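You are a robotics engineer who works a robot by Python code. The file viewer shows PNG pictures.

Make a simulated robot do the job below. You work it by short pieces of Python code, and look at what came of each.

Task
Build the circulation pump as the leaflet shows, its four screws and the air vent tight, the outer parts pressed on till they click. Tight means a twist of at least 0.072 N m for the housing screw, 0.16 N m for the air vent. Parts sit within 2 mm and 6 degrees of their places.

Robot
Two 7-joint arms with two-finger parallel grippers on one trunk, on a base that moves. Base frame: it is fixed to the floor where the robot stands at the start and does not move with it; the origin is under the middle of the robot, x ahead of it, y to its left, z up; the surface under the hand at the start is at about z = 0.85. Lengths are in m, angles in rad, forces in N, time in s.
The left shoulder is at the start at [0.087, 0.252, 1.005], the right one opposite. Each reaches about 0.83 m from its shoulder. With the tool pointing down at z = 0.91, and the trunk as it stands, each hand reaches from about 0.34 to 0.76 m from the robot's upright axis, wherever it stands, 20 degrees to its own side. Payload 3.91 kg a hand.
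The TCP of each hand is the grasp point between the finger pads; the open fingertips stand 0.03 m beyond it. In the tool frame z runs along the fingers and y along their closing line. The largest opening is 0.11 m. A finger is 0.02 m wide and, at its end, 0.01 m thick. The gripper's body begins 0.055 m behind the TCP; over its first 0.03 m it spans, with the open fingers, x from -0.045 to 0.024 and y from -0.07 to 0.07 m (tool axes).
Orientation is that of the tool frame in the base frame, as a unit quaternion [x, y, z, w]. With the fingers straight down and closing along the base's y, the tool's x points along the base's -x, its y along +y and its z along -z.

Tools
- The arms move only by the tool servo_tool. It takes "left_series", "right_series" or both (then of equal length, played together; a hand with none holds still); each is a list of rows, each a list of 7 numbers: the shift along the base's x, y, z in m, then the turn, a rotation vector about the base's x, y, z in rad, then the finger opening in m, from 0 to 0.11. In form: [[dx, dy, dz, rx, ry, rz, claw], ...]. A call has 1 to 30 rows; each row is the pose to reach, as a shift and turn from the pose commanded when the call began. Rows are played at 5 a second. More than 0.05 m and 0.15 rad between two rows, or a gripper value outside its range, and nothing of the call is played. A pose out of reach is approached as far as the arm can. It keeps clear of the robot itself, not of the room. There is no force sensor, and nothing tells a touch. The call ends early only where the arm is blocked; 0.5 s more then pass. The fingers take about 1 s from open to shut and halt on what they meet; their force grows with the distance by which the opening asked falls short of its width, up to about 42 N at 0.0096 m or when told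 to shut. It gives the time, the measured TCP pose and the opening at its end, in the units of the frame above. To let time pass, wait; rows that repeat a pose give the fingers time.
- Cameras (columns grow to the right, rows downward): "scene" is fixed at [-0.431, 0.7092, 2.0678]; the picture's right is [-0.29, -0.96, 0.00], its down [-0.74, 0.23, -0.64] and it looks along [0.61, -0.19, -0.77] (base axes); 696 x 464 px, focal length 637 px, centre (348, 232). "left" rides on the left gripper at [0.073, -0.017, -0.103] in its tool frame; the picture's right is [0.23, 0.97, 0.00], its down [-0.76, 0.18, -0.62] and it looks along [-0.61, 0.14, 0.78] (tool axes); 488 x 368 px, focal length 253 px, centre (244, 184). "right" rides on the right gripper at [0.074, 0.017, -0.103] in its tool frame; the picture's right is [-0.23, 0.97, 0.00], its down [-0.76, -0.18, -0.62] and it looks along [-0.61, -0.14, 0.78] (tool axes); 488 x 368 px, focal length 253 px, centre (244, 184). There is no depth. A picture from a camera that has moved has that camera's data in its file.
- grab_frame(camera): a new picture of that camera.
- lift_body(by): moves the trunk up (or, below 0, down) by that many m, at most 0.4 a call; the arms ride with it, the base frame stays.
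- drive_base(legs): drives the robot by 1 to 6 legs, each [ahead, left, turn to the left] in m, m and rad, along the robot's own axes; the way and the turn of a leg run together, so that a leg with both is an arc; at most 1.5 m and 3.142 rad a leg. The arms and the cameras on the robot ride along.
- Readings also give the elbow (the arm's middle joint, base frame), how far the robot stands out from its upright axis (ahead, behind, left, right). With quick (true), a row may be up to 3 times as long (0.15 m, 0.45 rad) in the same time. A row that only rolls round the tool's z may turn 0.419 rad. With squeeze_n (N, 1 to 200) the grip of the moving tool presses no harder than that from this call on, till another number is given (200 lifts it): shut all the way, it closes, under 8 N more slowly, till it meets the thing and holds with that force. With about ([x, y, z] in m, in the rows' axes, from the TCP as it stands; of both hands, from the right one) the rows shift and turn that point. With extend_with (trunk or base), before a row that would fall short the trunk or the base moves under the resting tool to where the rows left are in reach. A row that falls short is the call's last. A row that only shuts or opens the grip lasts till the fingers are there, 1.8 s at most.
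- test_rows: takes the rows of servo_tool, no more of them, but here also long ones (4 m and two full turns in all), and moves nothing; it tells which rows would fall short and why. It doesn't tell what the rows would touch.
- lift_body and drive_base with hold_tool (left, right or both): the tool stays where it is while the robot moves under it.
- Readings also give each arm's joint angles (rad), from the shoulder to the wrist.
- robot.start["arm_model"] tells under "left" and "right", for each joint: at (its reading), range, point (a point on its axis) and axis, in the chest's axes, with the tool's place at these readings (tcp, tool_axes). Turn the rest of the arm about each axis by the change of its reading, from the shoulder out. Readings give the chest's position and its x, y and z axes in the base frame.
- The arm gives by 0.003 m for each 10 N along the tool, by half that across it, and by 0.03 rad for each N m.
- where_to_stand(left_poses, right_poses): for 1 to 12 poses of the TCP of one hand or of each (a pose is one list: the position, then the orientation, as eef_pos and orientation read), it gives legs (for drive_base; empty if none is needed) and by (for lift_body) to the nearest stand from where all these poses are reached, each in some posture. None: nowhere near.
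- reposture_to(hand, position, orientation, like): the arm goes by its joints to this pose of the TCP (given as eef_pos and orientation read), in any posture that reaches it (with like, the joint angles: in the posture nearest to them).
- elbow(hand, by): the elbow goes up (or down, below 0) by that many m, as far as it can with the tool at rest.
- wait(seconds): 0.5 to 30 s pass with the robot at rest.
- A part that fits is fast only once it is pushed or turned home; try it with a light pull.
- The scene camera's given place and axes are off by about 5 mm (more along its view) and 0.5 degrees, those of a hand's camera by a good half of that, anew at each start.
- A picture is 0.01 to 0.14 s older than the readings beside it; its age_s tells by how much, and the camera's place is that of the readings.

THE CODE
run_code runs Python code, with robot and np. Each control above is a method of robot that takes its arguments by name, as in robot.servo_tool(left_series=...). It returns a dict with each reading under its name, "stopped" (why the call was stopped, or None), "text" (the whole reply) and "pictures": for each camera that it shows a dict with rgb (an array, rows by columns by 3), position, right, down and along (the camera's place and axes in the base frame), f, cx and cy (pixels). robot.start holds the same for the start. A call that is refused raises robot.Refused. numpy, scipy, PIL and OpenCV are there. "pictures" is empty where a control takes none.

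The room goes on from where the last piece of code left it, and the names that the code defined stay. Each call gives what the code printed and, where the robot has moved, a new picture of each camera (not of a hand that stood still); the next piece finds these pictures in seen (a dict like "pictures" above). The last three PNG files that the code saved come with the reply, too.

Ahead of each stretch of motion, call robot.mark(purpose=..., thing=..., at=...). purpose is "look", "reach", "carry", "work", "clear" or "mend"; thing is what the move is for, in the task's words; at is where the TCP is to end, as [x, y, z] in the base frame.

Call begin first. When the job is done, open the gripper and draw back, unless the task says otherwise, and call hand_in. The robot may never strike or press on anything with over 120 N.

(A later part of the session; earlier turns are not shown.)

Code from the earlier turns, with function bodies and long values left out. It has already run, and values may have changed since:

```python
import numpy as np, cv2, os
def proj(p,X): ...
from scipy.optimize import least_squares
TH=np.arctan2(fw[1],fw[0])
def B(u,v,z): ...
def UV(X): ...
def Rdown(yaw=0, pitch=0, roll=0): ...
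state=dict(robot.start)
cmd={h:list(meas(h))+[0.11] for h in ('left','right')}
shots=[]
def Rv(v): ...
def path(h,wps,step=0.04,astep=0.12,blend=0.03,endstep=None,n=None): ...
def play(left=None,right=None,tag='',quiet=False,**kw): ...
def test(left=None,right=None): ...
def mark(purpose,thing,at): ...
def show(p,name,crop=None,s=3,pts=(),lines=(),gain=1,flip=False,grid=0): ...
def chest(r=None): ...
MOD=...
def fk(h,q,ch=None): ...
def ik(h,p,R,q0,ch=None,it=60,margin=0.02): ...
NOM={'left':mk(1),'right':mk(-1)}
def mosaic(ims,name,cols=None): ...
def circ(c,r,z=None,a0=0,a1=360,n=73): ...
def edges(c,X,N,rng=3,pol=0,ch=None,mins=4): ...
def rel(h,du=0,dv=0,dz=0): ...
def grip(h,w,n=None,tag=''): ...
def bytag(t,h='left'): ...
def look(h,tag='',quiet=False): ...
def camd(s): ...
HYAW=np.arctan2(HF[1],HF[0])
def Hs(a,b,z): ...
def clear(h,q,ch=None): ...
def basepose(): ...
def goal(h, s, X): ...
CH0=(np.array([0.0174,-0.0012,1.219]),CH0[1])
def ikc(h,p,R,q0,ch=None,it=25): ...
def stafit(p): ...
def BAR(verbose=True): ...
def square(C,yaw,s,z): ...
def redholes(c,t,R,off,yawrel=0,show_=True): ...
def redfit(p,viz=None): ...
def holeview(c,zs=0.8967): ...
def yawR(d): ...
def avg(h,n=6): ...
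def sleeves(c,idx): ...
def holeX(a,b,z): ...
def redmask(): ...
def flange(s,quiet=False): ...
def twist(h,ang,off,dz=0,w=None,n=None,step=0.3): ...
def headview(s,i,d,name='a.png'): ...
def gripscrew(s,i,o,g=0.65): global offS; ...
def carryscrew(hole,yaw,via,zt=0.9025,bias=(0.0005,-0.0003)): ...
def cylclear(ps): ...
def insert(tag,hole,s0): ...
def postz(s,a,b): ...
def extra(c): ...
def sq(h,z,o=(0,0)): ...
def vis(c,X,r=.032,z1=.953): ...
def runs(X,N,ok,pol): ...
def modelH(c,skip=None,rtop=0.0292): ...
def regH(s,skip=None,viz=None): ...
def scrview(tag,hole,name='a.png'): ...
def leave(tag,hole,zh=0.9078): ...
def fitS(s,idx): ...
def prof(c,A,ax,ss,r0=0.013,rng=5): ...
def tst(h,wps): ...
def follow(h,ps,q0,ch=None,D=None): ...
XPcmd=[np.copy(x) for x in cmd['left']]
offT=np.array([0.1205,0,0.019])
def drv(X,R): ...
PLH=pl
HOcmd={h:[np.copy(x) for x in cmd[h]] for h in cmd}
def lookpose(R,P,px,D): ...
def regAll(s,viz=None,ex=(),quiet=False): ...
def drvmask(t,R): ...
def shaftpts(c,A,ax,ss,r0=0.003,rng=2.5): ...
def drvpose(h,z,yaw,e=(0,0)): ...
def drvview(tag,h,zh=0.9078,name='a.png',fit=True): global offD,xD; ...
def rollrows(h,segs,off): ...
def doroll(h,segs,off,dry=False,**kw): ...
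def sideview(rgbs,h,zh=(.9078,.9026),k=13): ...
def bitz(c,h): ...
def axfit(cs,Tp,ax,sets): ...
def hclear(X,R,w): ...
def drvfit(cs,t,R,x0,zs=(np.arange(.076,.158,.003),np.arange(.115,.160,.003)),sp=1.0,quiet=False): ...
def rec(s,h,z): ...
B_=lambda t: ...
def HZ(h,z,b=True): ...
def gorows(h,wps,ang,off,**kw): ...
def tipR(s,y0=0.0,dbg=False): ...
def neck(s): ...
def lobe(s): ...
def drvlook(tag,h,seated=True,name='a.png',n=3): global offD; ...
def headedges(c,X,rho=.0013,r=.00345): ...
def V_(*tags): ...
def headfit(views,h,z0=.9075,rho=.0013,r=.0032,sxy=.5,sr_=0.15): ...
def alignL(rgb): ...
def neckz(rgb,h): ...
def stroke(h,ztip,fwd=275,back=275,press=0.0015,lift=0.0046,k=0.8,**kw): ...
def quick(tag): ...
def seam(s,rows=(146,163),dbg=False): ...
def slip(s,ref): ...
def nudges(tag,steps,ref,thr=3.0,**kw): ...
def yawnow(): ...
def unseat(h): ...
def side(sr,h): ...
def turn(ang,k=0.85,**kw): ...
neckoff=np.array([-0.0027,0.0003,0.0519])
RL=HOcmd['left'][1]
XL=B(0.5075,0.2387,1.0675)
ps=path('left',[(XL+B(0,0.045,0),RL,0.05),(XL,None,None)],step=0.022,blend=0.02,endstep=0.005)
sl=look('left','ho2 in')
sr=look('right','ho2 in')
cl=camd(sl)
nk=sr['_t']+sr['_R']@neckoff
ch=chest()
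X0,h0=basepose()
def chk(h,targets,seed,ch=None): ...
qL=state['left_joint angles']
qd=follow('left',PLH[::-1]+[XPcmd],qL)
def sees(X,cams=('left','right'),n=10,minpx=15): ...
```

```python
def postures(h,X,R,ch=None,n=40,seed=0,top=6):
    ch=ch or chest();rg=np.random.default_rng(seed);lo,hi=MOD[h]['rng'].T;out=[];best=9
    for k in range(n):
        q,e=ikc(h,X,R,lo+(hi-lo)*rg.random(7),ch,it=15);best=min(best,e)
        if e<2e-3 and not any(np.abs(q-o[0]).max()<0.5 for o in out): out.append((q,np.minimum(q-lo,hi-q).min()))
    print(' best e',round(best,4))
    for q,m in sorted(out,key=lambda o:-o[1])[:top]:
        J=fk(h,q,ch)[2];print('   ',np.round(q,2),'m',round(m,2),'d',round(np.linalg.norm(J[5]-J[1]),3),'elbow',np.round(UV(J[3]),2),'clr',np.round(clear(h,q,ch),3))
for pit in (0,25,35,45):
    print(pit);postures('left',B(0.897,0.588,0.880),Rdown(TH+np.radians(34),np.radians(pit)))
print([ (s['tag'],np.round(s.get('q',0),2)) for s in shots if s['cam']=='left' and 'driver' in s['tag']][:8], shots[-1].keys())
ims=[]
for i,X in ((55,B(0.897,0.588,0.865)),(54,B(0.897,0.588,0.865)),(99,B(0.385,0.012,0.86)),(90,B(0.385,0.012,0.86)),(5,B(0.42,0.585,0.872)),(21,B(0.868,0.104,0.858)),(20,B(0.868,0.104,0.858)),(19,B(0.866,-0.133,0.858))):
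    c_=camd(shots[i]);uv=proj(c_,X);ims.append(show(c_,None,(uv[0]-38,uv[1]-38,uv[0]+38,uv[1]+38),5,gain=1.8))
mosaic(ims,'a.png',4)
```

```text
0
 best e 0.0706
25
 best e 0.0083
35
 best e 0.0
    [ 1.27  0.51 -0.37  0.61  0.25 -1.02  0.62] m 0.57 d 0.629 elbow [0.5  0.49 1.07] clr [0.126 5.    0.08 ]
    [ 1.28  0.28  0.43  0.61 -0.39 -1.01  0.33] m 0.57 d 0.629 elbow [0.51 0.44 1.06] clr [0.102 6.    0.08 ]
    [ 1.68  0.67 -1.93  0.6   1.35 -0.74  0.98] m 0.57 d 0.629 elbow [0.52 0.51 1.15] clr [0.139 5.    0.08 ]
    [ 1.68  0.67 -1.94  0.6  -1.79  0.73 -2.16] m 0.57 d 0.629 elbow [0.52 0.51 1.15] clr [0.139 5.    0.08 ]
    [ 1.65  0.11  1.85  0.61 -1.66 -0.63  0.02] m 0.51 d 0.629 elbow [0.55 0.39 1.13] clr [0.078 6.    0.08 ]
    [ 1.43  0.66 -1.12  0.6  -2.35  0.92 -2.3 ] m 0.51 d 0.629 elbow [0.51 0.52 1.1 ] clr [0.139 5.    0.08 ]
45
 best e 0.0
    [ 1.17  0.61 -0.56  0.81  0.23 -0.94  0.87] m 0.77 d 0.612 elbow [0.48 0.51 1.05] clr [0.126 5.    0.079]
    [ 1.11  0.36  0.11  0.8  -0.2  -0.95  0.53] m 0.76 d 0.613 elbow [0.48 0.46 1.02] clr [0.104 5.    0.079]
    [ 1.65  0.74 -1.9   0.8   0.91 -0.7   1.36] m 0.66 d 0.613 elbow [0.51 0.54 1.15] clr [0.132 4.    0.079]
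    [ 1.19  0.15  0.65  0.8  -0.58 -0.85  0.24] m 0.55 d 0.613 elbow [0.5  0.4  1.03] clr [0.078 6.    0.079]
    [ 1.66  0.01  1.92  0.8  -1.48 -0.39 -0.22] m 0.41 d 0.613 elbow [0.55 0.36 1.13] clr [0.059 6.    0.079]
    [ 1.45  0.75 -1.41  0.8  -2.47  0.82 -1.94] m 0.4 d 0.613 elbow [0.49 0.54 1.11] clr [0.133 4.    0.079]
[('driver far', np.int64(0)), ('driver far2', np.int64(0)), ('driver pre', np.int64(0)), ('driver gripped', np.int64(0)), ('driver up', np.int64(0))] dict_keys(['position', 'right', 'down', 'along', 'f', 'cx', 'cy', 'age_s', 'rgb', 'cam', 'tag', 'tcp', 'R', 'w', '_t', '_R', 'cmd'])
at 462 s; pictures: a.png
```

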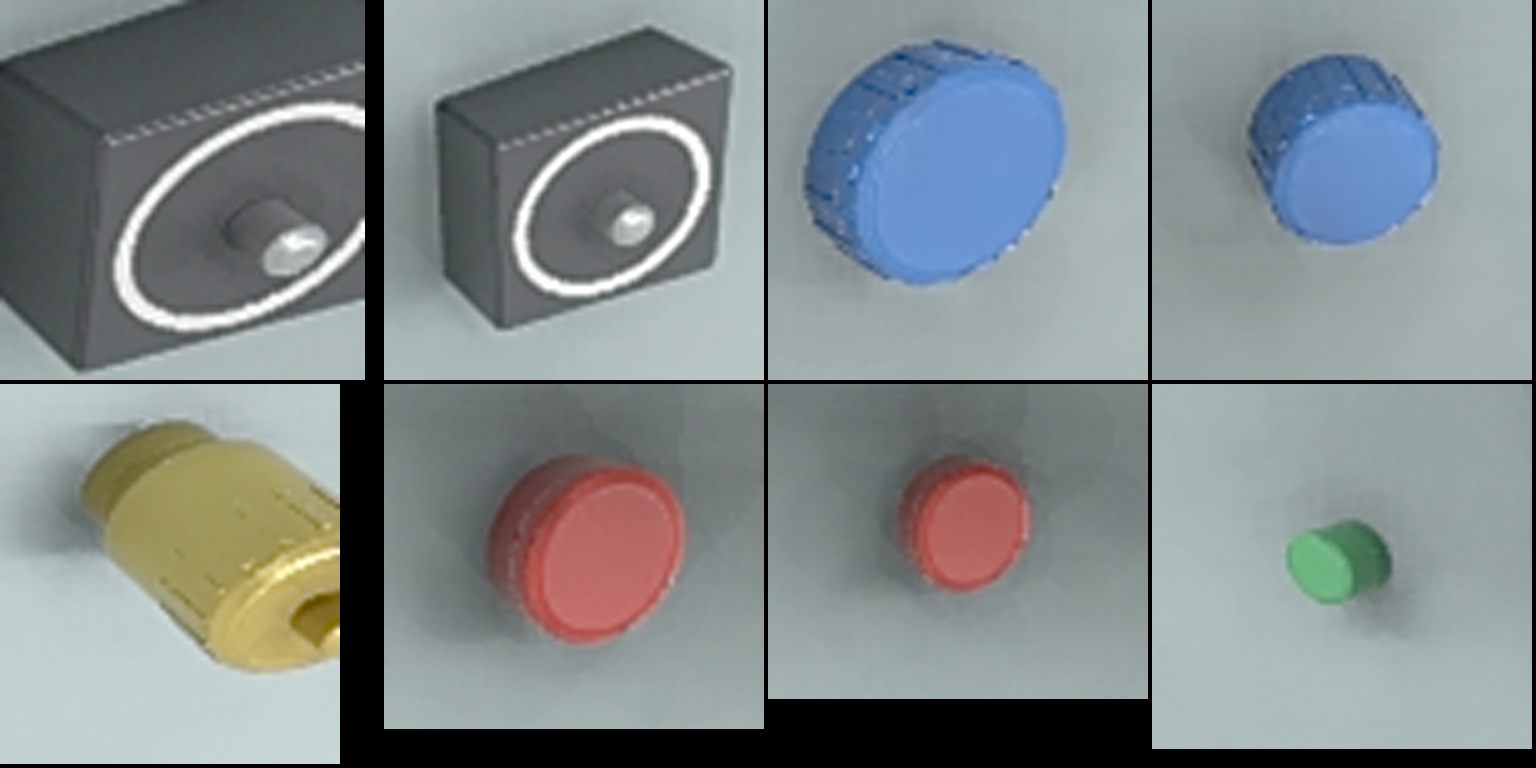

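```python
from scipy.spatial import ConvexHull
def contour(c,X,ch,rad,thr=None,up=8,pick=None):
    """subpixel outline of the blob round X; ch: weights of r,g,b giving a score that is high on the thing"""
    uv=proj(c,X) if pick is None else np.array(pick,float);x0,y0=max(int(uv[0]-rad),0),max(int(uv[1]-rad),0)
    im=c['rgb'][y0:int(uv[1]+rad),x0:int(uv[0]+rad)].astype(np.float32)
    sc=ch(im) if callable(ch) else im@np.array(ch,np.float32)
    sc=cv2.resize(sc.astype(np.float32),None,fx=up,fy=up,interpolation=cv2.INTER_CUBIC)
    if thr is None:
        a=((sc-sc.min())/(sc.max()-sc.min())*255).astype(np.uint8);m=cv2.threshold(a,0,255,cv2.THRESH_OTSU)[1]
    else: m=(sc>thr).astype(np.uint8)*255
    cs=cv2.findContours(m,cv2.RETR_EXTERNAL,cv2.CHAIN_APPROX_NONE)[0];q=tuple(map(float,(uv-[x0,y0])*up))
    k=max(cs,key=lambda k:cv2.pointPolygonTest(k,q,True))[::6,0].astype(float)
    k=k[(k[:,0]>2)&(k[:,1]>2)&(k[:,0]<m.shape[1]-3)&(k[:,1]<m.shape[0]-3)]
    return (k+0.5)/up+[x0,y0]
def hulld(c,X,E):
    H_=ConvexHull(proj(c,X));return (E@H_.equations[:,:2].T+H_.equations[:,2]).max(1)
def hull(c,X):
    uv=proj(c,X);v=ConvexHull(uv).vertices;return uv[np.r_[v,v[0]]]
def silfit(views,shape,x0,free=None,fs=0.4):
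    x0=np.array(x0,float);free=list(range(len(x0))) if free is None else free
    def full(y): x=x0.copy();x[free]=y;return x
    f=least_squares(lambda y:np.concatenate([hulld(c,shape(full(y)),E) for c,E in views]),x0[free],loss='cauchy',f_scale=fs,diff_step=None,x_scale=1.0)
    return full(f.x),np.median(np.abs(f.fun))
ZT=0.8503
def cylS(x,z0=None,cf=0.8):
    C=B(x[0]/1e3,x[1]/1e3,0);z0=ZT if z0 is None else z0
    return np.concatenate([circ(C,(x[2]-dr)/1e3,z0+dz/1e3,n=49)[:-1] for dr,dz in ((0,0),(0,x[3]-cf),(cf,x[3]))])
def boxS(x,z0=None):
    z0=ZT if z0 is None else z0
    return np.concatenate([square(B(x[0]/1e3,x[1]/1e3,0),np.radians(x[2]),x[3]/1e3,z0+dz/1e3)[:4] for dz in (0,x[4])])
blue=lambda im:(im[...,2]-im[...,0])/(im.sum(-1)+30)
redc=lambda im:(im[...,0]-im[...,1])/(im.sum(-1)+30)
green=lambda im:(im[...,1]-im[...,2]/2-im[...,0]/2)/(im.sum(-1)+30)
gold=lambda im:(im[...,0]/2+im[...,1]/2-im[...,2])/(im.sum(-1)+30)
ims=[]
def fitrep(nm,idx,X,ch,rad,shape,x0,thr=None):
    V=[(camd(shots[i]),contour(camd(shots[i]),X,ch,rad,thr)) for i in idx]
    for i,v in zip(idx,V): x,m=silfit([v],shape,x0);print(nm,i,np.round(x,2),round(m,2))
    x,m=silfit(V,shape,x0);print(nm,'all',np.round(x,2),round(m,2))
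    c_,E=V[0];uv=proj(c_,X);ims.append(show(c_,None,(uv[0]-rad,uv[1]-rad,uv[0]+rad,uv[1]+rad),360/(2*rad),gain=1.5,lines=[E,hull(c_,shape(x))]));return x
KN=fitrep('knob',[99,98,90,89,88],B(0.385,0.012,0.86),blue,40,cylS,[385,12,11,14])
BX=fitrep('box',[54,55],B(0.897,0.588,0.862),[-1,-1,-1],60,boxS,[897,588,34,16.5,23],thr=-260)
RC=fitrep('red',[21,22,20],B(0.868,0.104,0.858),redc,30,cylS,[868,104,7,12])
GC=fitrep('green',[19,23],B(0.866,-0.133,0.858),green,20,cylS,[866,-133,8,16])
mosaic(ims,'a.png',4)
```

```text
knob 99 [383.25  10.71  10.12  12.82] 0.18
knob 98 [382.76  10.22  10.05  12.77] 0.15
knob 90 [382.37  10.3    9.96  13.  ] 0.13
knob 89 [381.79  11.45  10.03  13.17] 0.13
knob 88 [382.6   11.29  10.01  12.88] 0.12
knob all [382.55  10.24   9.86  13.9 ] 0.61
box 54 [896.48 589.37  33.75  16.39  22.87] 0.12
box 55 [890.69 563.93  66.74  29.95   7.75] 9.41
box all [896.5  589.44  33.74  16.42  22.68] 0.46
red 21 [868.55 105.69   6.85  12.73] 0.21
red 22 [869.14 105.83   6.87  12.7 ] 0.2
red 20 [869.22 105.95   6.91  12.27] 0.17
red all [869.03 105.74   6.8   13.06] 0.43
green 19 [ 865.96 -131.68    8.34   26.59] 0.15
green 23 [ 866.86 -132.31    8.45   26.62] 0.15
green all [ 866.45 -132.11    8.37   26.57] 0.31
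at 462 s; pictures: a.png
```

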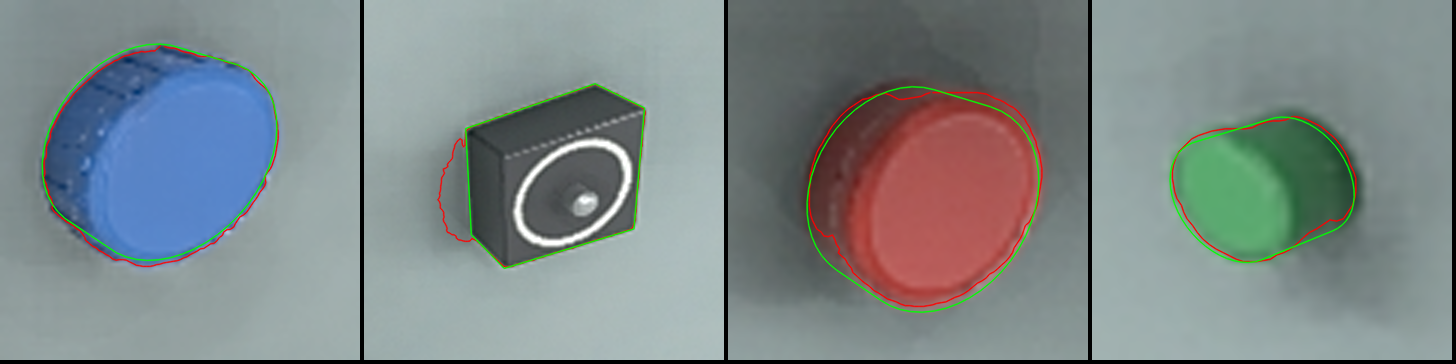

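```python
Xup=rel('right',0,0,0.078)
mark('clear','screwdriver',Xup)
r=grip('right',0.052)
ps=path('right',[(Xup,None,None)],step=0.03,endstep=0.015)
r=play(right=ps)
sl=look('left','ho2 held');sr=look('right','ho2 up')
c_=camd(sl);t,R=sl['_t'],sl['_R']
mosaic([show(c_,None,(100,0,400,260),2.5,gain=1.3,pts=[t+R@[0,0,0.019]],lines=[[t+R@[x,0,0.019] for x in np.linspace(0,0.06,5)]]),show(camd(sr),None,(100,0,400,260),2.5,gain=1.3,pts=[t+R@offT,t+R@[-0.085,0,0.019]])],'a.png')
```

```text
right t 462.4 uvz [0.505  0.2184 1.1194] err mm [-0.52 -0.55  0.  ] rot err [ 0.0037  0.0014 -0.0016] w 0.0523 q [2.033, -0.175, -1.428, 1.524, -1.421, 1.688, -1.874]
right t 463.7 uvz [0.5056 0.2212 1.1983] err mm [0.07 2.25 0.9 ] rot err [ 0.0044 -0.0005 -0.0016] w 0.0523 q [2.248, -0.187, -1.41, 1.408, -1.22, 1.707, -1.943]
left ho2 held TCP [0.5082 0.2377 1.0677] err mm [ 0.72 -0.97  0.2 ] rot mrad [-1.5 -0.8 -1.3] w 0.0269
right ho2 up TCP [0.5049 0.2216 1.1979] err mm [-0.63  2.64  0.54] rot mrad [ 4.4 -0.7 -0.8] w 0.0523
at 464 s; pictures: scene, right, left, a.png
```

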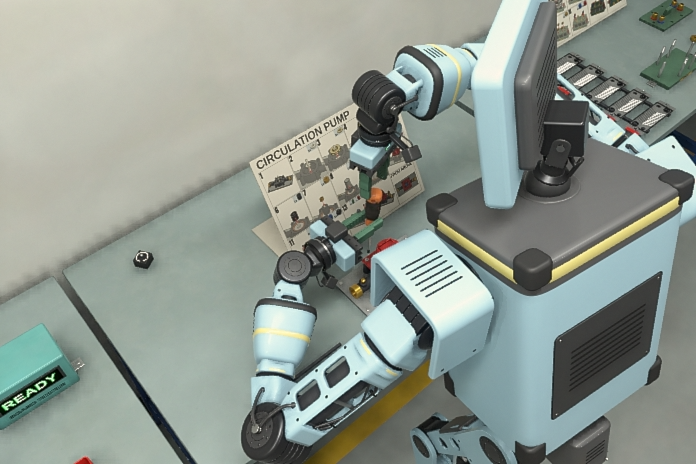

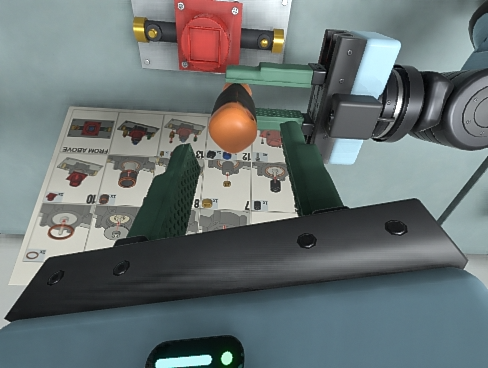

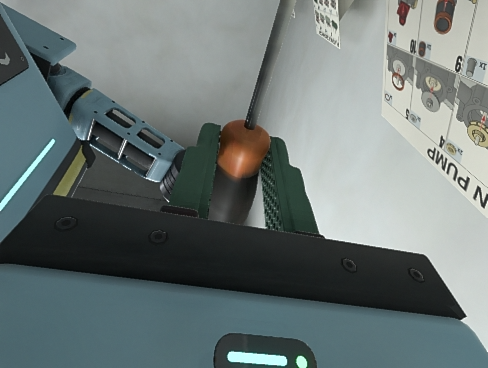

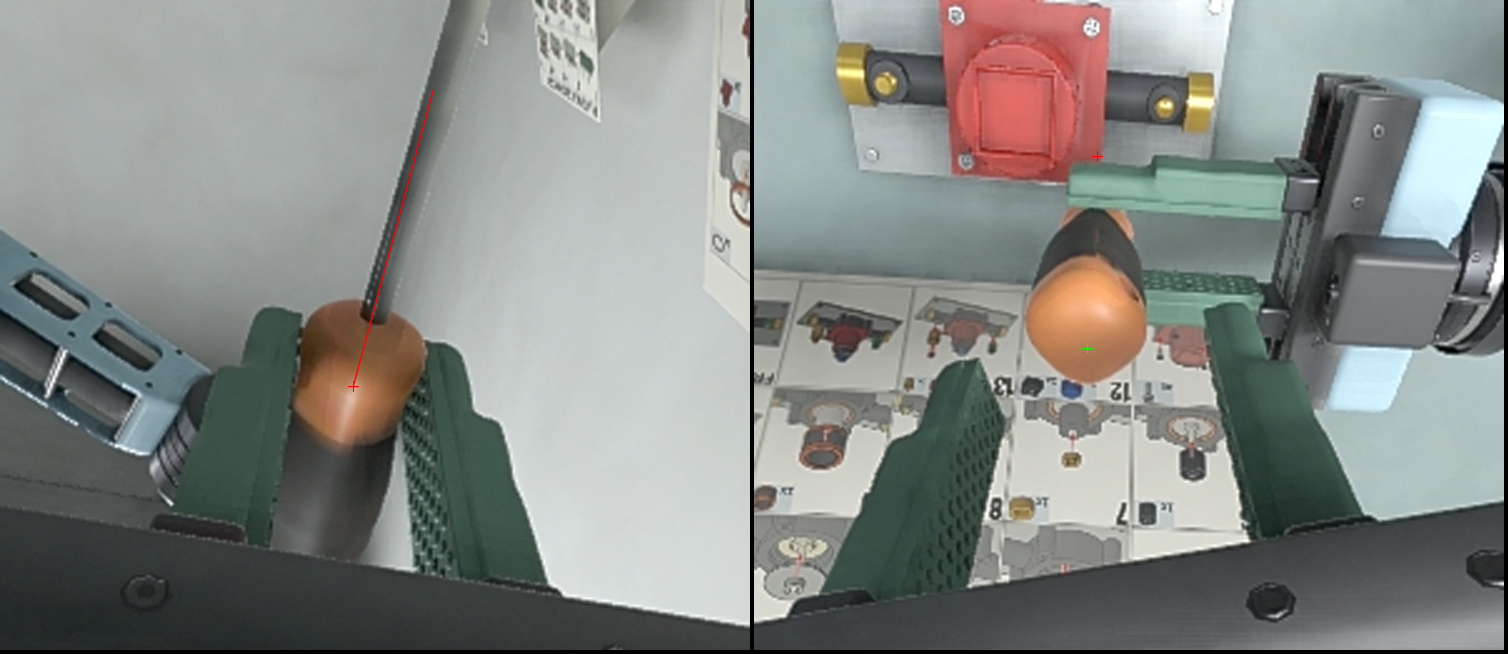

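```python
psL=[(p,R,0.0) for p,R,w in PLH[::-1][1:]]
XK=B(0.3826,0.0108,0.8828);RK=yawR(0)
psR=path('right',[(B(0.47,0.08,1.17),yawR(10),0.045),(XK+[0,0,0.10],RK,0.04),(XK+[0,0,0.035],None,None)],step=0.03,blend=0.06,endstep=0.008,n=len(psL))
print(len(psL),len(psR))
test(left=psL,right=psR)
print(tst('right',[(B(0.47,0.08,1.17),yawR(10)),(XK+[0,0,0.10],RK),(XK,RK)]))
print(follow('right',psR,state['right_joint angles']),follow('left',psL,state['left_joint angles']))
```

```text
21 21
every row is in reach
every row is in reach
(array([ 1.79,  0.44, -1.91,  2.39, -1.9 ,  1.37, -1.29]), np.float64(0.0001), np.float64(0.08), np.float64(0.223)) (array([-0.99,  2.3 ,  0.72,  1.48,  1.79, -0.92,  0.96]), np.float64(0.0001), np.float64(0.16), np.float64(0.043))
at 464 s; pictures: scene
```

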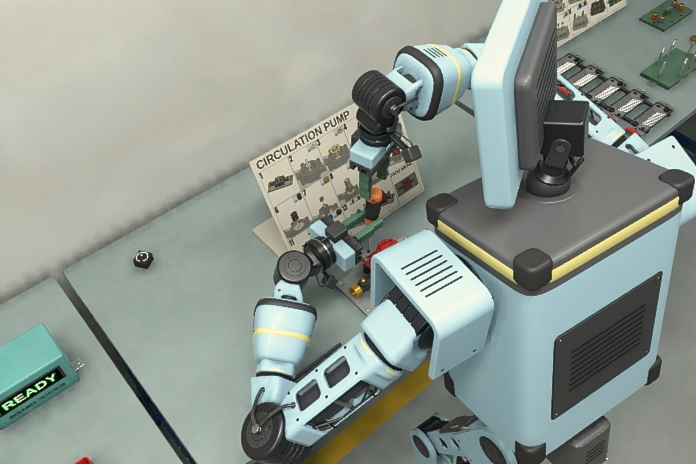

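```python
mark('carry','screwdriver',psL[-1][0])
r=play(left=psL,right=psR)
sl=look('left','drv low');sr=look('right','knob pre')
c_=camd(sl);t,R=sl['_t'],sl['_R']
s0=bytag('driver gripped')
cr=camd(sr);E=contour(cr,B(0.3826,0.0108,0.858),blue,35);x,m=silfit([(cr,E)],cylS,[382.6,10.8,10,13]);print(x,m);KN1=x
mosaic([show(c_,None,(100,0,400,260),2.5,gain=1.3,pts=[t+R@[0,0,0.019]],lines=[[t+R@[x_,0,0.019] for x_ in np.linspace(0,0.12,5)]]),show(camd(s0),None,(100,0,400,260),2.5,gain=1.3,lines=[[s0['_t']+s0['_R']@[x_,0,0.019] for x_ in np.linspace(0,0.12,5)]])],'a.png')
print(s0['w'],UV(s0['_t']))
```

```text
left t 468.4 uvz [0.7295 0.4487 0.899 ] err mm [ 1.29 -0.28  0.11] rot err [ 0.0019 -0.0014 -0.0002] w 0.0269 q [-0.979, 2.309, 0.7, 1.477, 1.806, -0.909, 0.953]
right t 468.4 uvz [0.3809 0.0117 0.9176] err mm [-1.67  0.85 -0.2 ] rot err [-0.0024  0.0016  0.0014] w 0.0404 q [1.803, 0.431, -1.92, 2.388, -1.897, 1.367, -1.285]
left drv low TCP [0.7299 0.4481 0.8989] err mm [ 1.7  -0.89  0.05] rot mrad [-0.2 -2.1 -1.5] w 0.0269
right knob pre TCP [0.3817 0.0118 0.9179] err mm [-0.94  1.    0.1 ] rot mrad [-3.2  0.9  1.8] w 0.0404
[381.5548  11.0377  10.159   11.9135] 0.15600971802690822
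0.0266 [0.7275 0.4473 0.881 ]
at 468 s; pictures: scene, right, left, a.png
```

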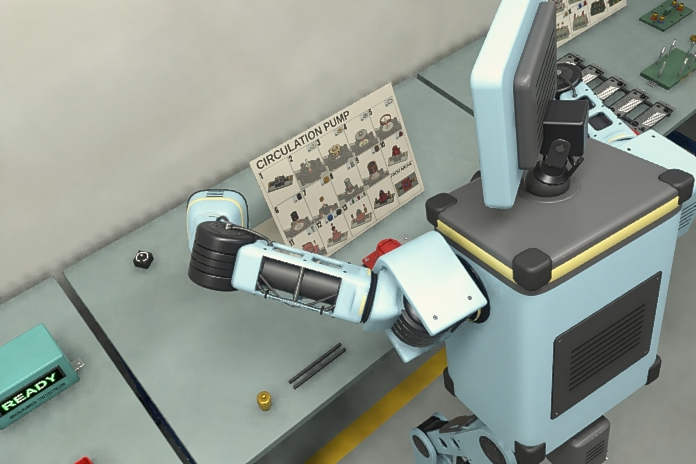

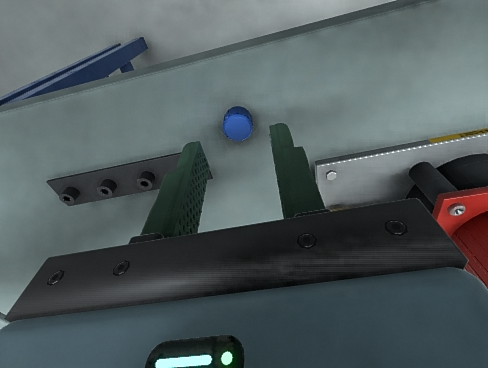

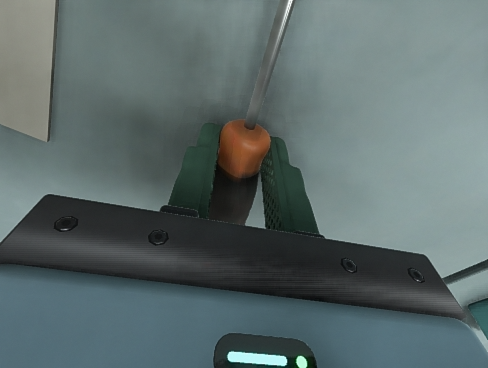

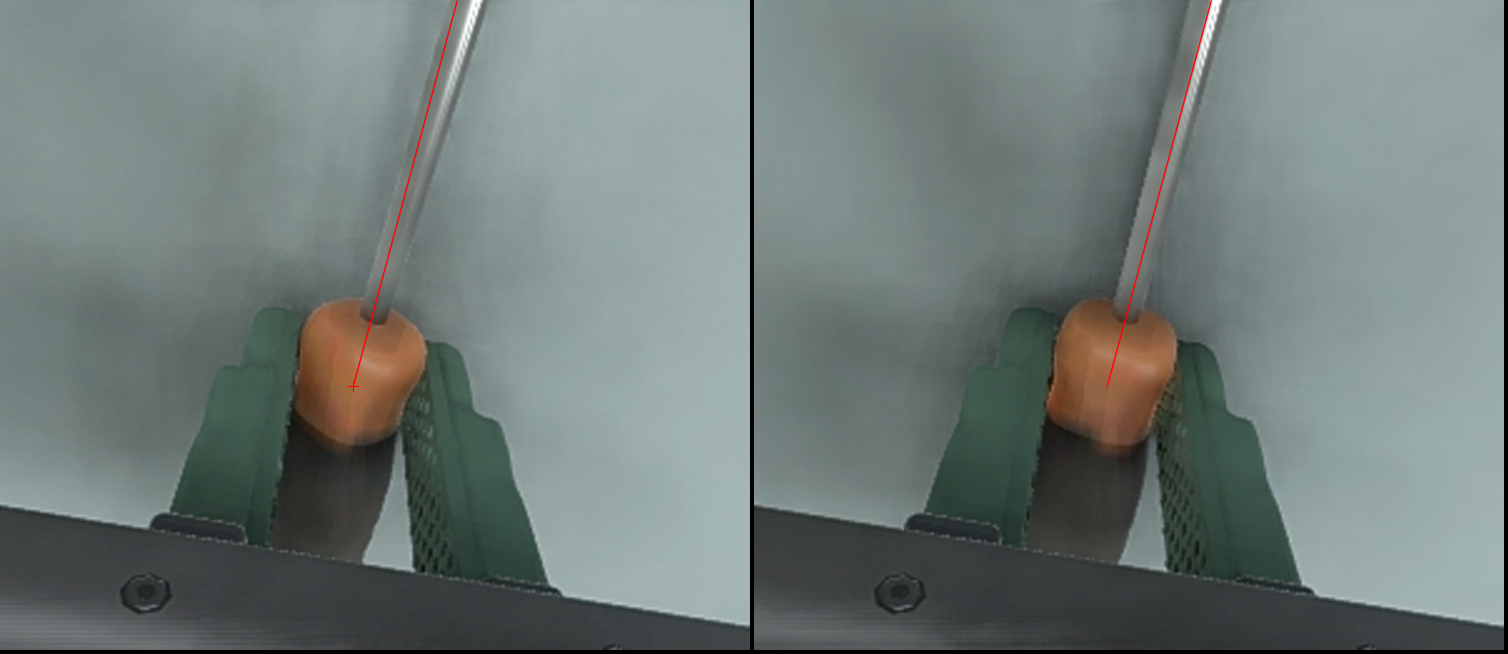

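```python
XLd=XPcmd[0]+[0,0,0.0008]
psL=path('left',[(XLd,XPcmd[1],None)],step=0.008,endstep=0.002)
XKc=goal('right',sr,B(0.3817,0.011,0.8828))
psR=path('right',[(XKc,None,0.036)],step=0.014,endstep=0.004,n=len(psL))
mark('carry','screwdriver',XLd)
r=play(left=psL,right=psR)
sl=look('left','drv down');sr=look('right','knob at')
cr=camd(sr);E=contour(cr,B(0.3826,0.0108,0.858),blue,35);x,m=silfit([(cr,E)],cylS,[382.6,10.8,10,13]);print(x,m)
x2,m=silfit([(cr,E)],cylS,[382.6,10.8,10,13],free=[0,1]);print(x2,m, sr['_R'].T@(B(x2[0]/1e3,x2[1]/1e3,ZT)-sr['_t']))
```

```text
left t 469.8 uvz [0.7286 0.4487 0.8844] err mm [ 0.43 -0.23  1.93] rot err [ 0.004  -0.007  -0.0021] w 0.0269 q [-1.011, 2.318, 0.693, 1.466, 1.794, -0.874, 0.96]
right t 469.8 uvz [0.3841 0.009  0.8831] err mm [ 1.5  -0.98  0.4 ] rot err [-0.0039 -0.0008  0.0033] w 0.0371 q [1.733, 0.428, -1.984, 2.337, -1.998, 1.335, -1.3]
left drv down TCP [0.7278 0.4486 0.8841] err mm [-0.37 -0.41  1.59] rot mrad [-0.6 -6.7 -2.3] w 0.0269
right knob at TCP [0.3834 0.0101 0.8831] err mm [0.74 0.15 0.43] rot mrad [-3.2  1.1  2.4] w 0.0371
[382.7564  11.6756  10.0117  13.0836] 0.2420465445759703
[382.7764  11.6745  10.      13.    ] 0.24858095825118198 [0.0006 0.0016 0.0328]
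at 470 s; pictures: scene, right, left
```

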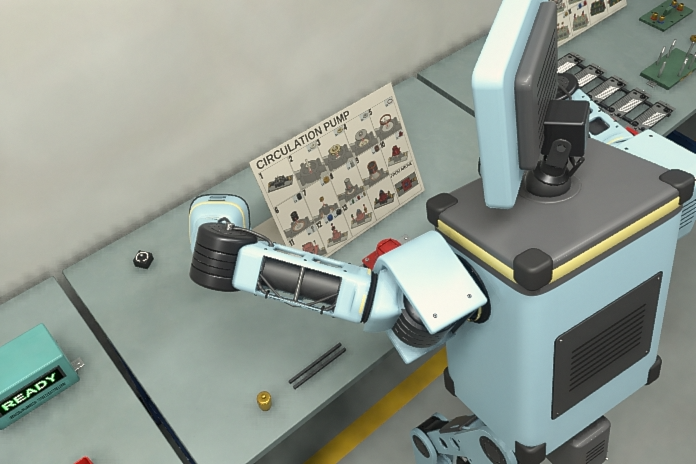

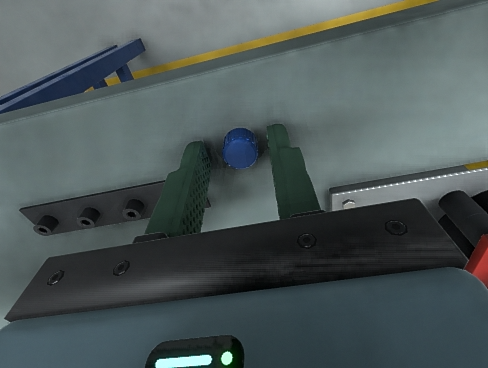

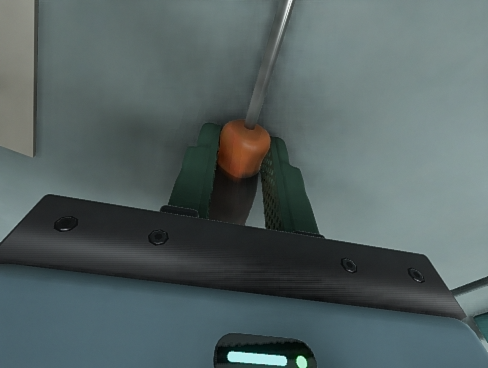

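```python
mark('clear','screwdriver',cmd['left'][0])
r=grip('left',0.037)
mark('reach','blue knob',cmd['right'][0])
r=grip('right',0.0,30)
sl=look('left','drv rel');sr=look('right','knob gripped')
sr['rgb']=avg('right',4)
cr=camd(sr);E=contour(cr,B(0.3826,0.0108,0.858),blue,35);x2,m=silfit([(cr,E)],cylS,[382.6,10.8,10,13],free=[0,1])
offK=sr['_R'].T@(B(x2[0]/1e3,x2[1]/1e3,ZT)-sr['_t']);print(x2,m,offK)
uv=proj(cr,B(0.3826,0.0108,0.858))
mosaic([show(camd(sl),None,(100,0,400,260),2.5,gain=1.3),show(cr,None,(uv[0]-45,uv[1]-45,uv[0]+45,uv[1]+45),7,gain=1.6,lines=[hull(cr,cylS(x2))])],'a.png')
```

```text
left t 470.4 uvz [0.7293 0.4488 0.884 ] err mm [ 1.1  -0.2   1.53] rot err [ 0.0051  0.0019 -0.0038] w 0.0368 q [-1.014, 2.325, 0.693, 1.461, 1.798, -0.881, 0.96]
right t 471.6 uvz [0.3843 0.0092 0.8835] err mm [ 1.68 -0.83  0.8 ] rot err [-0.0039 -0.0008  0.0033] w 0.0189 q [1.735, 0.428, -1.983, 2.339, -1.998, 1.335, -1.3]
left drv rel TCP [0.7284 0.4489 0.8839] err mm [ 0.21 -0.12  1.41] rot mrad [ 5.6 -0.4 -3.8] w 0.0368
right knob gripped TCP [0.3835 0.0103 0.8835] err mm [0.91 0.26 0.79] rot mrad [-3.2  0.9  2.5] w 0.0189
[382.8967   9.6117  10.      13.    ] 0.5101958295686586 [ 0.0006 -0.0005  0.0332]
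at 472 s; pictures: scene, right, left, a.png
```

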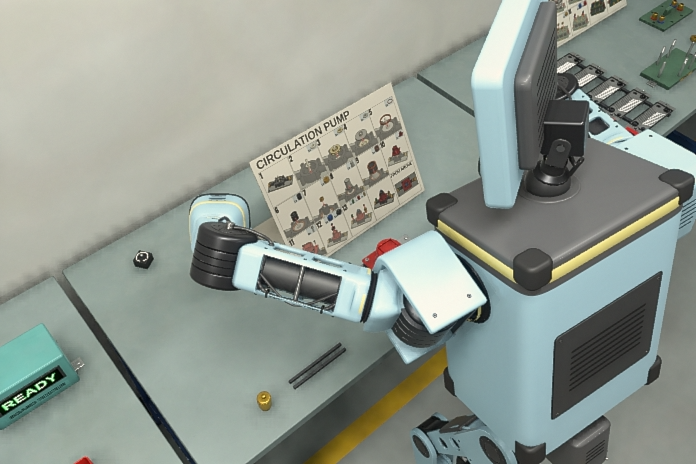

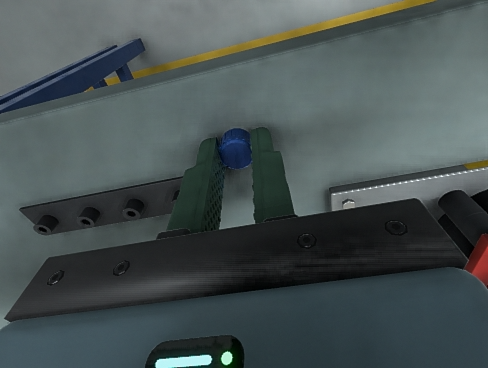

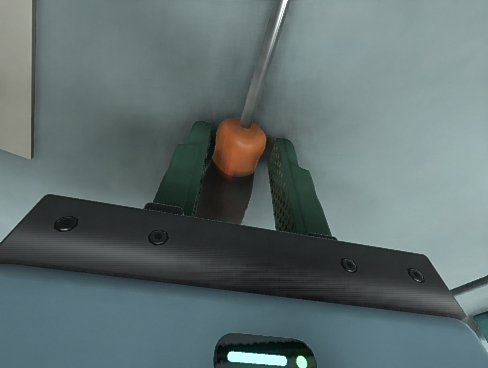

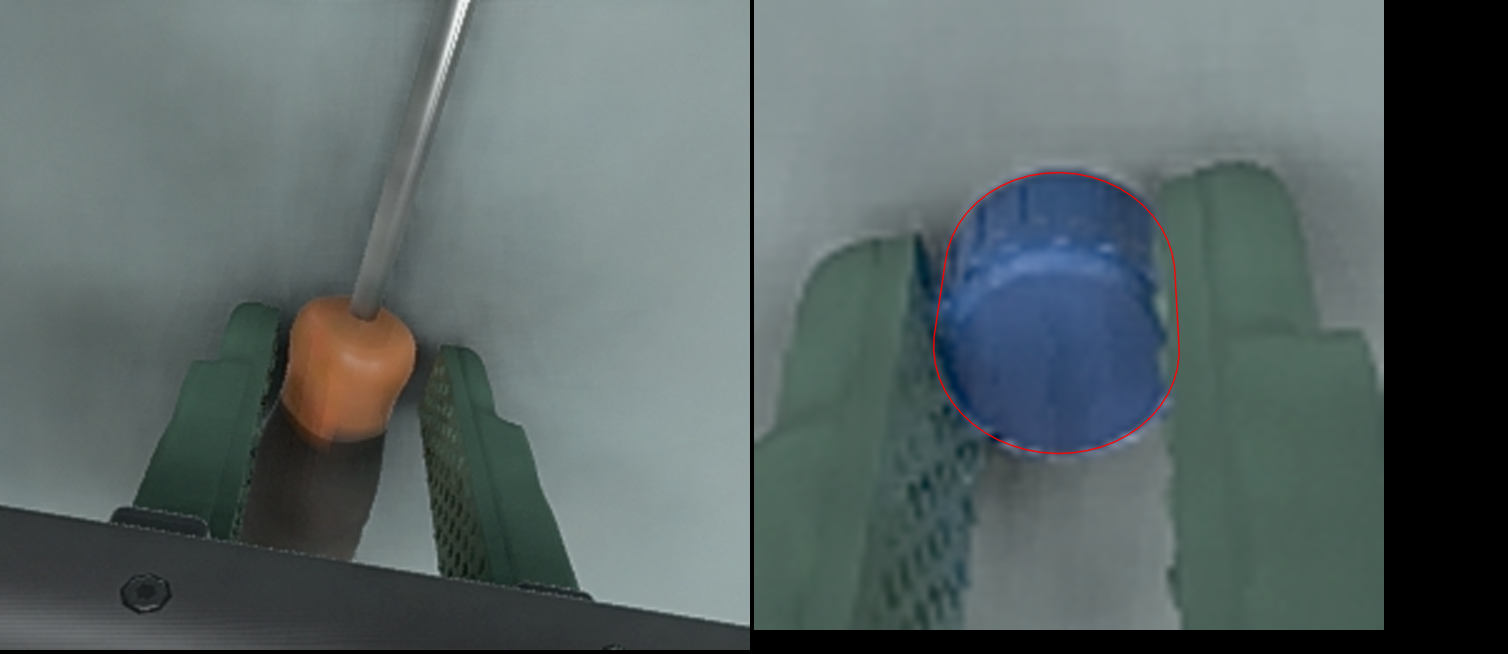

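```python
offK=np.array([0.0006,0.0,0.0332])
def boxgrasp(x,pit,hz=0.0165,du=0.003):
    R=Rdown(TH+np.radians(x[2]),np.radians(pit));f=Rv([0,0,TH+np.radians(x[2])])@[1,0,0]
    tip=B(x[0]/1e3,x[1]/1e3,ZT+hz)+f*du
    return tip-R@[0,0,0.03],R
for pit in (35,45,55,65):
    X,R=boxgrasp(BX,pit);pre=X-R@[0,0,0.05]
    print(pit,UV(X),tst('left',[(rel('left',0,0,0.06),cmd['left'][1]),(pre,R),(X,R)]))
    ps=path('left',[(rel('left',0,0,0.06),None,None),(pre,R,None),(X,R,None)])
    print('   ',follow('left',ps,state['left_joint angles']))
```

```text
35 [0.8847 0.5816 0.8914] every row is in reach
    (array([-1.13,  2.55,  0.38,  0.89,  1.79, -0.48,  1.2 ]), np.float64(0.0093), np.float64(0.02), np.float64(0.049))
45 [0.8814 0.5793 0.888 ] every row is in reach
    (array([-1.13,  2.55,  0.36,  1.01,  1.19, -0.47,  1.8 ]), np.float64(0.0045), np.float64(0.02), np.float64(0.049))
55 [0.8786 0.5775 0.884 ] every row is in reach
    (array([-1.13,  2.55,  0.33,  1.12,  0.71, -0.59,  2.28]), np.float64(0.0097), np.float64(0.02), np.float64(0.048))
65 [0.8764 0.576  0.8795] left hand would fall short: row 3 (row 3: joint 1, 2 at its end (1 is at the shoulder); short by 0.021 m and 0.0 rad; another posture of the arm reaches the last pose; with extend_with the robot looks for a place from which the rows are in reach)
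    (array([-1.13,  2.55,  0.3 ,  1.22,  0.45, -0.77,  2.54]), np.float64(0.0237), np.float64(0.02), np.float64(0.048))
at 472 s; pictures: scene
```

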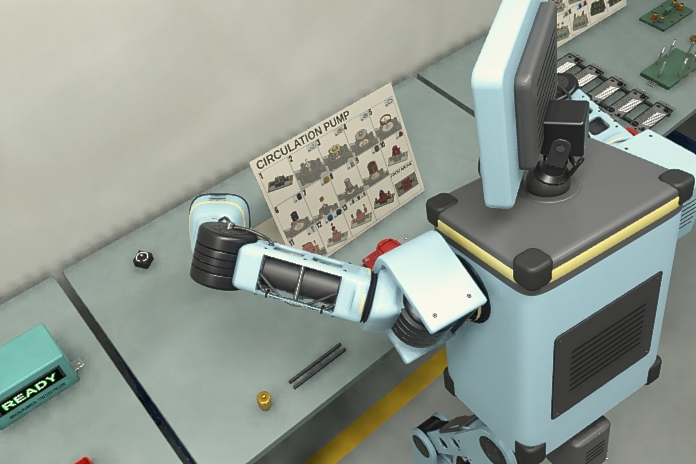

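```python
qn=state['left_joint angles'];lo,hi=MOD['left']['rng'].T
for pit in (33,37,40,45):
    X,R=boxgrasp(BX,pit,du=0.002);ps=path('left',[(rel('left',0,0,0.06),None,None),(X-R@[0,0,0.05],R,None),(X,R,None)])
    q=follow('left',ps,qn)[0]
    for mg in (0.0,0.01):
        q2,e=ik('left',X,R,q,None,it=200,margin=mg);print(pit,mg,np.round(q2,3),round(e,4),'cam',UV(X+R@NOM['left'][0]))
    for ex_ in (0.005,0.01,0.02):
        f=Rv([0,0,TH+np.radians(BX[2])])@[1,0,0]
        print('   +',ex_,tst('left',[(rel('left',0,0,0.06),cmd['left'][1]),(X-R@[0,0,0.05],R),(X+f*ex_,R)])[:150])
```

```text
33 0.0 [-1.152  2.566  0.368  0.828  1.956 -0.503  1.059] 0.0063 cam [0.7965 0.5022 0.9386]
33 0.01 [-1.142  2.556  0.376  0.85   1.921 -0.503  1.083] 0.0085 cam [0.7965 0.5022 0.9386]
   + 0.005 left hand would fall short: row 3 (row 3: joint 1, 2 at its end (1 is at the shoulder); short by 0.009 m and 0.0 rad; another posture of the arm reach
   + 0.01 left hand would fall short: row 3 (row 3: joint 1, 2 at its end (1 is at the shoulder); short by 0.013 m and 0.0 rad; another posture of the arm reach
   + 0.02 left hand would fall short: row 3 (row 3: joint 1, 2 at its end (1 is at the shoulder); short by 0.021 m and 0.0 rad; another posture of the arm reach
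37 0.0 [-1.152  2.566  0.366  0.874  1.741 -0.465  1.271] 0.0022 cam [0.7926 0.4996 0.9291]
37 0.01 [-1.142  2.556  0.373  0.895  1.707 -0.467  1.295] 0.0045 cam [0.7926 0.4996 0.9291]
   + 0.005 left hand would fall short: row 3 (row 3: joint 1, 2 at its end (1 is at the shoulder); short by 0.003 m and 0.0 rad; another posture of the arm reach
   + 0.01 left hand would fall short: row 3 (row 3: joint 1, 2 at its end (1 is at the shoulder); short by 0.007 m and 0.0 rad; another posture of the arm reach
   + 0.02 left hand would fall short: row 3 (row 3: joint 1, 2 at its end (1 is at the shoulder); short by 0.016 m and 0.0 rad; another posture of the arm reach
40 0.0 [-1.152  2.566  0.362  0.909  1.556 -0.45   1.454] 0.0001 cam [0.79   0.4979 0.9218]
40 0.01 [-1.142  2.556  0.368  0.93   1.524 -0.454  1.476] 0.0025 cam [0.79   0.4979 0.9218]
   + 0.005 every row is in reach
   + 0.01 left hand would fall short: row 3 (row 3: joint 1, 2 at its end (1 is at the shoulder); short by 0.005 m and 0.0 rad; another posture of the arm reach
   + 0.02 left hand would fall short: row 3 (row 3: joint 1, 2 at its end (1 is at the shoulder); short by 0.012 m and 0.0 rad; another posture of the arm reach
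45 0.0 [-1.148  2.556  0.365  0.983  1.215 -0.467  1.781] 0.0002 cam [0.7865 0.4955 0.9092]
45 0.01 [-1.142  2.556  0.358  0.991  1.21  -0.465  1.79 ] 0.0012 cam [0.7865 0.4955 0.9092]
   + 0.005 every row is in reach
   + 0.01 every row is in reach
   + 0.02 left hand would fall short: row 3 (row 3: joint 1, 2 at its end (1 is at the shoulder); short by 0.01 m and 0.0 rad; another posture of the arm reache
at 472 s; pictures: scene
```

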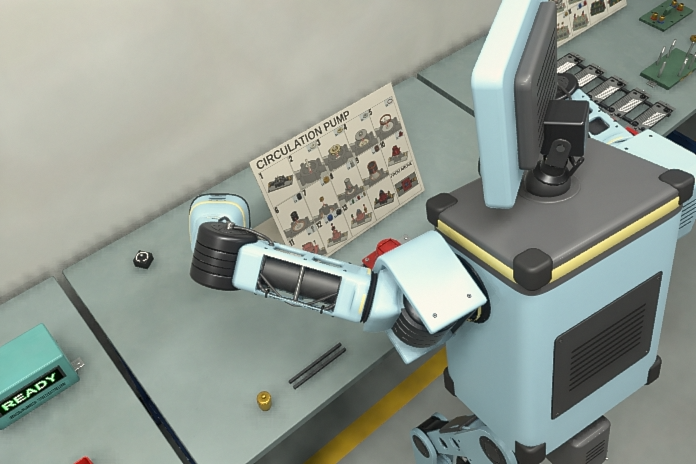

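```python
PIT=42
X,R=boxgrasp(BX,PIT,du=0.002);pre=X-R@[0,0,0.045]
psL=path('left',[(rel('left',0,0,0.035),None,0.042),(rel('left',0.01,0.01,0.075),None,0.05),(pre,R,0.056)],step=0.028,blend=0.03,endstep=0.008)
XW=Hs(0,-0.085,1.02)
psR=path('right',[(rel('right',0,0,0.11),None,None),(XW,None,None)],step=0.028,blend=0.06,endstep=0.008,n=len(psL))
print(len(psL),len(psR));test(left=psL,right=psR)
print(np.round([UV(p+R_@NOM['left'][0]) for p,R_,w in psL],3)[:, 2])
mark('reach','terminal box',pre)
r=play(left=psL,right=psR)
sl=look('left','box pre');sr=look('right','knob wait')
sl['rgb']=avg('left',4);cl=camd(sl);Xb=B(BX[0]/1e3,BX[1]/1e3,0.862)
uv=proj(cl,Xb);show(cl,'a.png',(uv[0]-70,uv[1]-55,uv[0]+70,uv[1]+55),8,gain=1.8,lines=[hull(cl,boxS(BX))]);
```

```text
11 11
every row is in reach
[0.992 1.017 1.042 1.046 1.032 1.015 0.998 0.98  0.965 0.956 0.95 ]
left t 474.4 uvz [0.8564 0.5633 0.9247] err mm [-0.08  0.65  2.16] rot err [-0.0025  0.0016 -0.0027] w 0.0558 q [-1.028, 2.393, 0.56, 1.216, 1.108, -0.663, 1.686]
right t 474.4 uvz [0.4897 0.0918 1.0199] err mm [ 0.92  0.74 -0.1 ] rot err [-0.0039 -0.0008  0.0033] w 0.0189 q [1.977, 0.211, -1.672, 1.96, -1.511, 1.463, -1.546]
left box pre TCP [0.8565 0.5635 0.924 ] err mm [0.11 0.83 1.45] rot mrad [-1.   1.6 -1.3] w 0.0558
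right knob wait TCP [0.49   0.0918 1.0195] err mm [ 1.18  0.65 -0.54] rot mrad [-2.4  0.3  2.5] w 0.0189
at 474 s; pictures: scene, right, left, a.png
```

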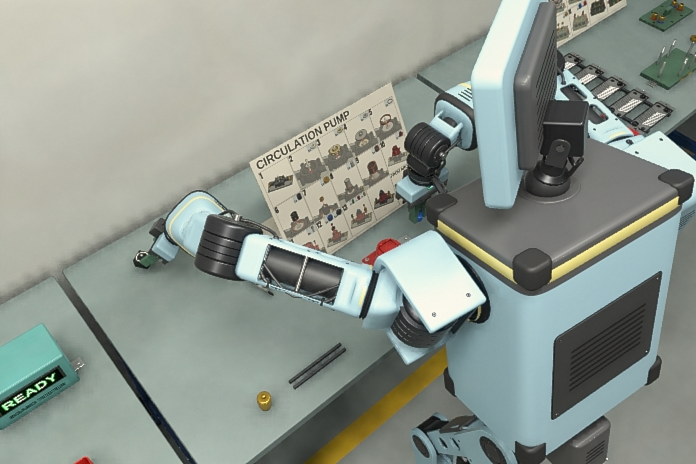

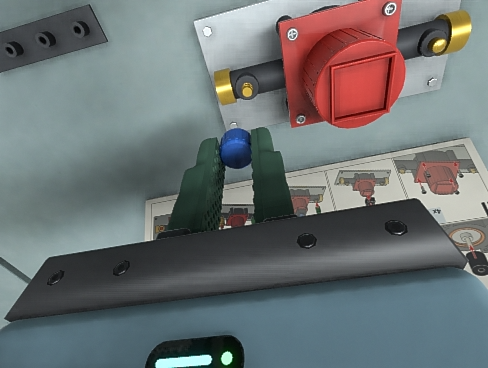

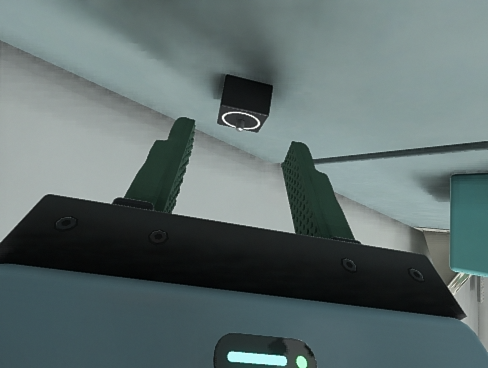

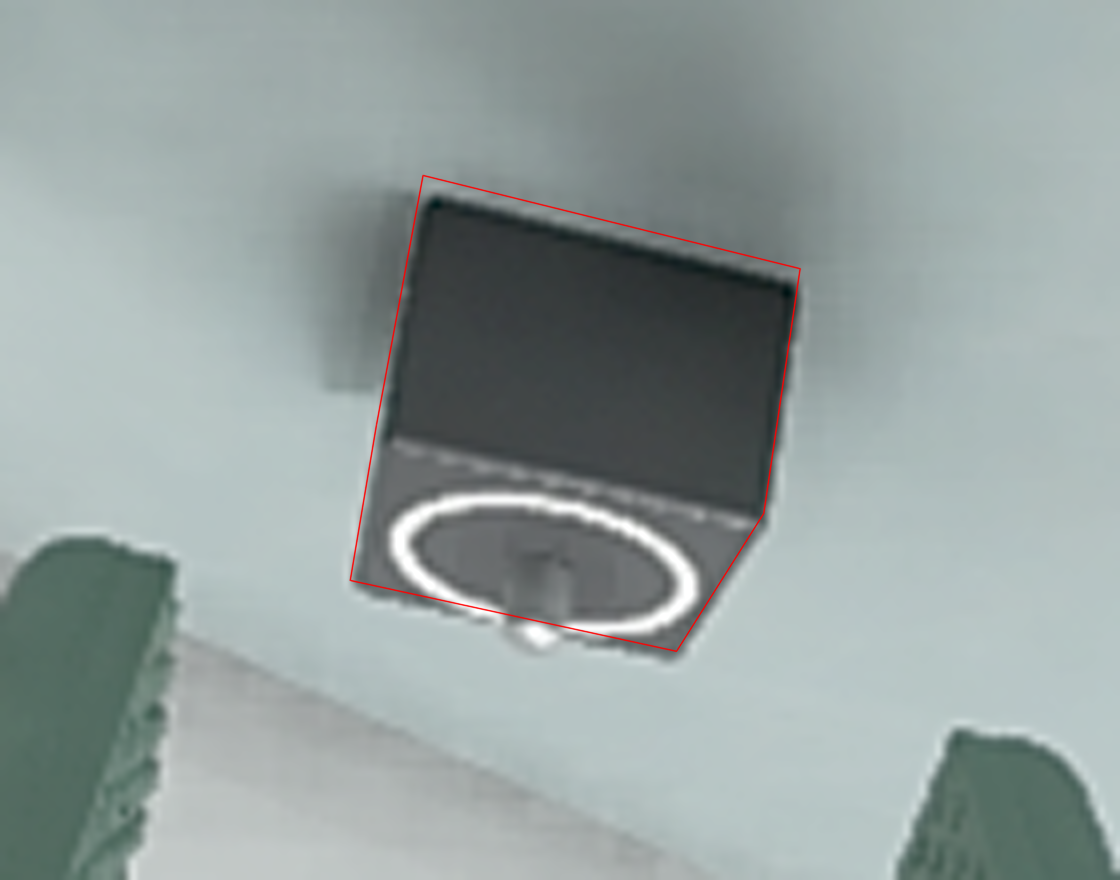

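```python
def boxedges(c,C,Rb,half=0.0164,h=0.0228):
    """visible edges of a box with bottom centre C and axes Rb"""
    out=[];o=Rb.T@(c['position']-C)
    faces={('x',1):o[0]>half,('x',-1):o[0]<-half,('y',1):o[1]>half,('y',-1):o[1]<-half,('z',1):o[2]>h,('z',-1):o[2]<0}
    t=np.linspace(-0.85,0.85,14)
    for s1 in (1,-1):
        for s2 in (1,-1):
            z=h if s2>0 else 0
            for fa,fb,P_,N_ in ((('x',s1),('z',s2),np.c_[t*0+s1*half,t*half,t*0+z],[s1,0,s2]),(('y',s1),('z',s2),np.c_[t*half,t*0+s1*half,t*0+z],[0,s1,s2]),(('x',s1),('y',s2),np.c_[t*0+s1*half,t*0+s2*half,h/2+t*h/2],[s1,s2,0])):
                k=faces[fa]+0+faces[fb]
                if k: out.append((P_,np.array(N_,float),k))
    return out
def fitbox(views,C,Rb,free=(0,1,2,5),rngs=(4,2,1.3),half=0.0164,h=0.0228,prior=None,viz=None,maskf=None):
    x=np.zeros(8);free=list(free)
    def pose(x): return C+x[:3]*1e-3,Rv(x[3:6]*1e-3)@Rb,np.array([1+x[6]/16.4,1+x[6]/16.4,1+x[7]/22.8])
    for rng in rngs:
        D=[];C1,R1,sc=pose(x)
        for k,c in enumerate(views):
            for P_,N_,kk in boxedges(c,C1,R1,half,h):
                if kk==2: continue
                X=C1+(P_*sc)@R1.T;uv=proj(c,X);tg=uv[-1]-uv[0]
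                if np.linalg.norm(tg)<4: continue
                tg/=np.linalg.norm(tg);n=np.array([tg[1],-tg[0]])
                nn=np.cross(X[-1]-X[0],X[0]-c['position']);nn/=np.linalg.norm(nn);nn*=np.sign(nn@(X[0]-C1-R1[:,2]*h/2))
                for e in edges(c,X,np.tile(nn,(len(X),1)),rng,1,None,3):
                    if maskf is not None and maskf[k] is not None and maskf[k][int(e[1]),int(e[0])]: continue
                    D.append((k,P_[np.argmin(np.abs((uv-e)@tg))],n,e))
        def res(y):
            x_=x.copy();x_[free]=y;C1,R1,sc=pose(x_)
            r=np.array([(proj(views[k],C1+R1@(P_*sc))-e)@n for k,P_,n,e in D])
            return r if prior is None else np.r_[r,0.3*y/np.array(prior)]
        f=least_squares(res,x[free],loss='cauchy',f_scale=0.3);x[free]=f.x
    C1,R1,sc=pose(x)
    if viz:
        ims=[]
        for k,c in enumerate(views):
            uv=proj(c,C1+R1[:,2]*h/2);cr_=[max(int(uv[0]-55),0),max(int(uv[1]-55),0),int(uv[0]+55),int(uv[1]+55)]
            a=show(c,None,cr_,7,gain=1.7,lines=[hull(c,C1+(np.array([[i*half,j*half,z] for i in (1,-1) for j in (1,-1) for z in (0,h)])*sc)@R1.T)])
            for kk,P_,n,e in D:
                if kk==k: cv2.circle(a,(int((e[0]-cr_[0])*7),int((e[1]-cr_[1])*7)),2,(0,255,0),-1)
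            ims.append(a)
        mosaic(ims,viz)
    return C1,R1,x,np.median(np.abs(f.fun)),len(D)
Rb0=Rv([0,0,TH+np.radians(BX[2])]);C0=B(BX[0]/1e3,BX[1]/1e3,ZT)
for fr in ((0,1,5),(0,1,2,5),(0,1,5,6,7)):
    C1,R1,x,m,n=fitbox([cl],C0,Rb0,fr,viz='a.png');print(fr,UV(C1),np.round(x,2),round(m,2),n)
c54=camd(shots[54]);C1,R1,x,m,n=fitbox([c54],C0,Rb0,(0,1,5,6,7));print('54',UV(C1),np.round(x,2),round(m,2),n)
sr['rgb']=avg('right',6);regAll(sr);cr=camd(sr);uv=proj(cr,Hs(0,0,0.95))
show(cr,'b.png',(uv[0]-60,uv[1]-60,uv[0]+60,uv[1]+60),9,gain=1.2,lines=[sq(0.0172,0.951),sq(0.0195,0.951),sq(0.0172,0.947)]);
```

```text
(0, 1, 5) [0.898  0.5911 0.8503] [  0.71   2.1    0.     0.     0.   -22.12   0.     0.  ] 0.15 82
(0, 1, 2, 5) [0.8968 0.59   0.8513] [  0.02   0.64   0.98   0.     0.   -11.08   0.     0.  ] 0.11 83
(0, 1, 5, 6, 7) [0.8982 0.5912 0.8503] [ 0.85  2.28  0.    0.    0.   -7.07  0.25 -0.04] 0.1 83
54 [0.8965 0.5896 0.8503] [-0.05  0.13  0.    0.    0.    1.27 -0.03  0.14] 0.07 84
reg knob wait d [ 0.46 -0.93  0.15] [-1.54  0.01  1.05] sd [0.21 0.19 0.21] inl 138 / 198 med 0.26 TCP H [   1.64  -85.26 1019.62] tilt [-4.   0.3 -7.6]
at 474 s; pictures: a.png, b.png
```

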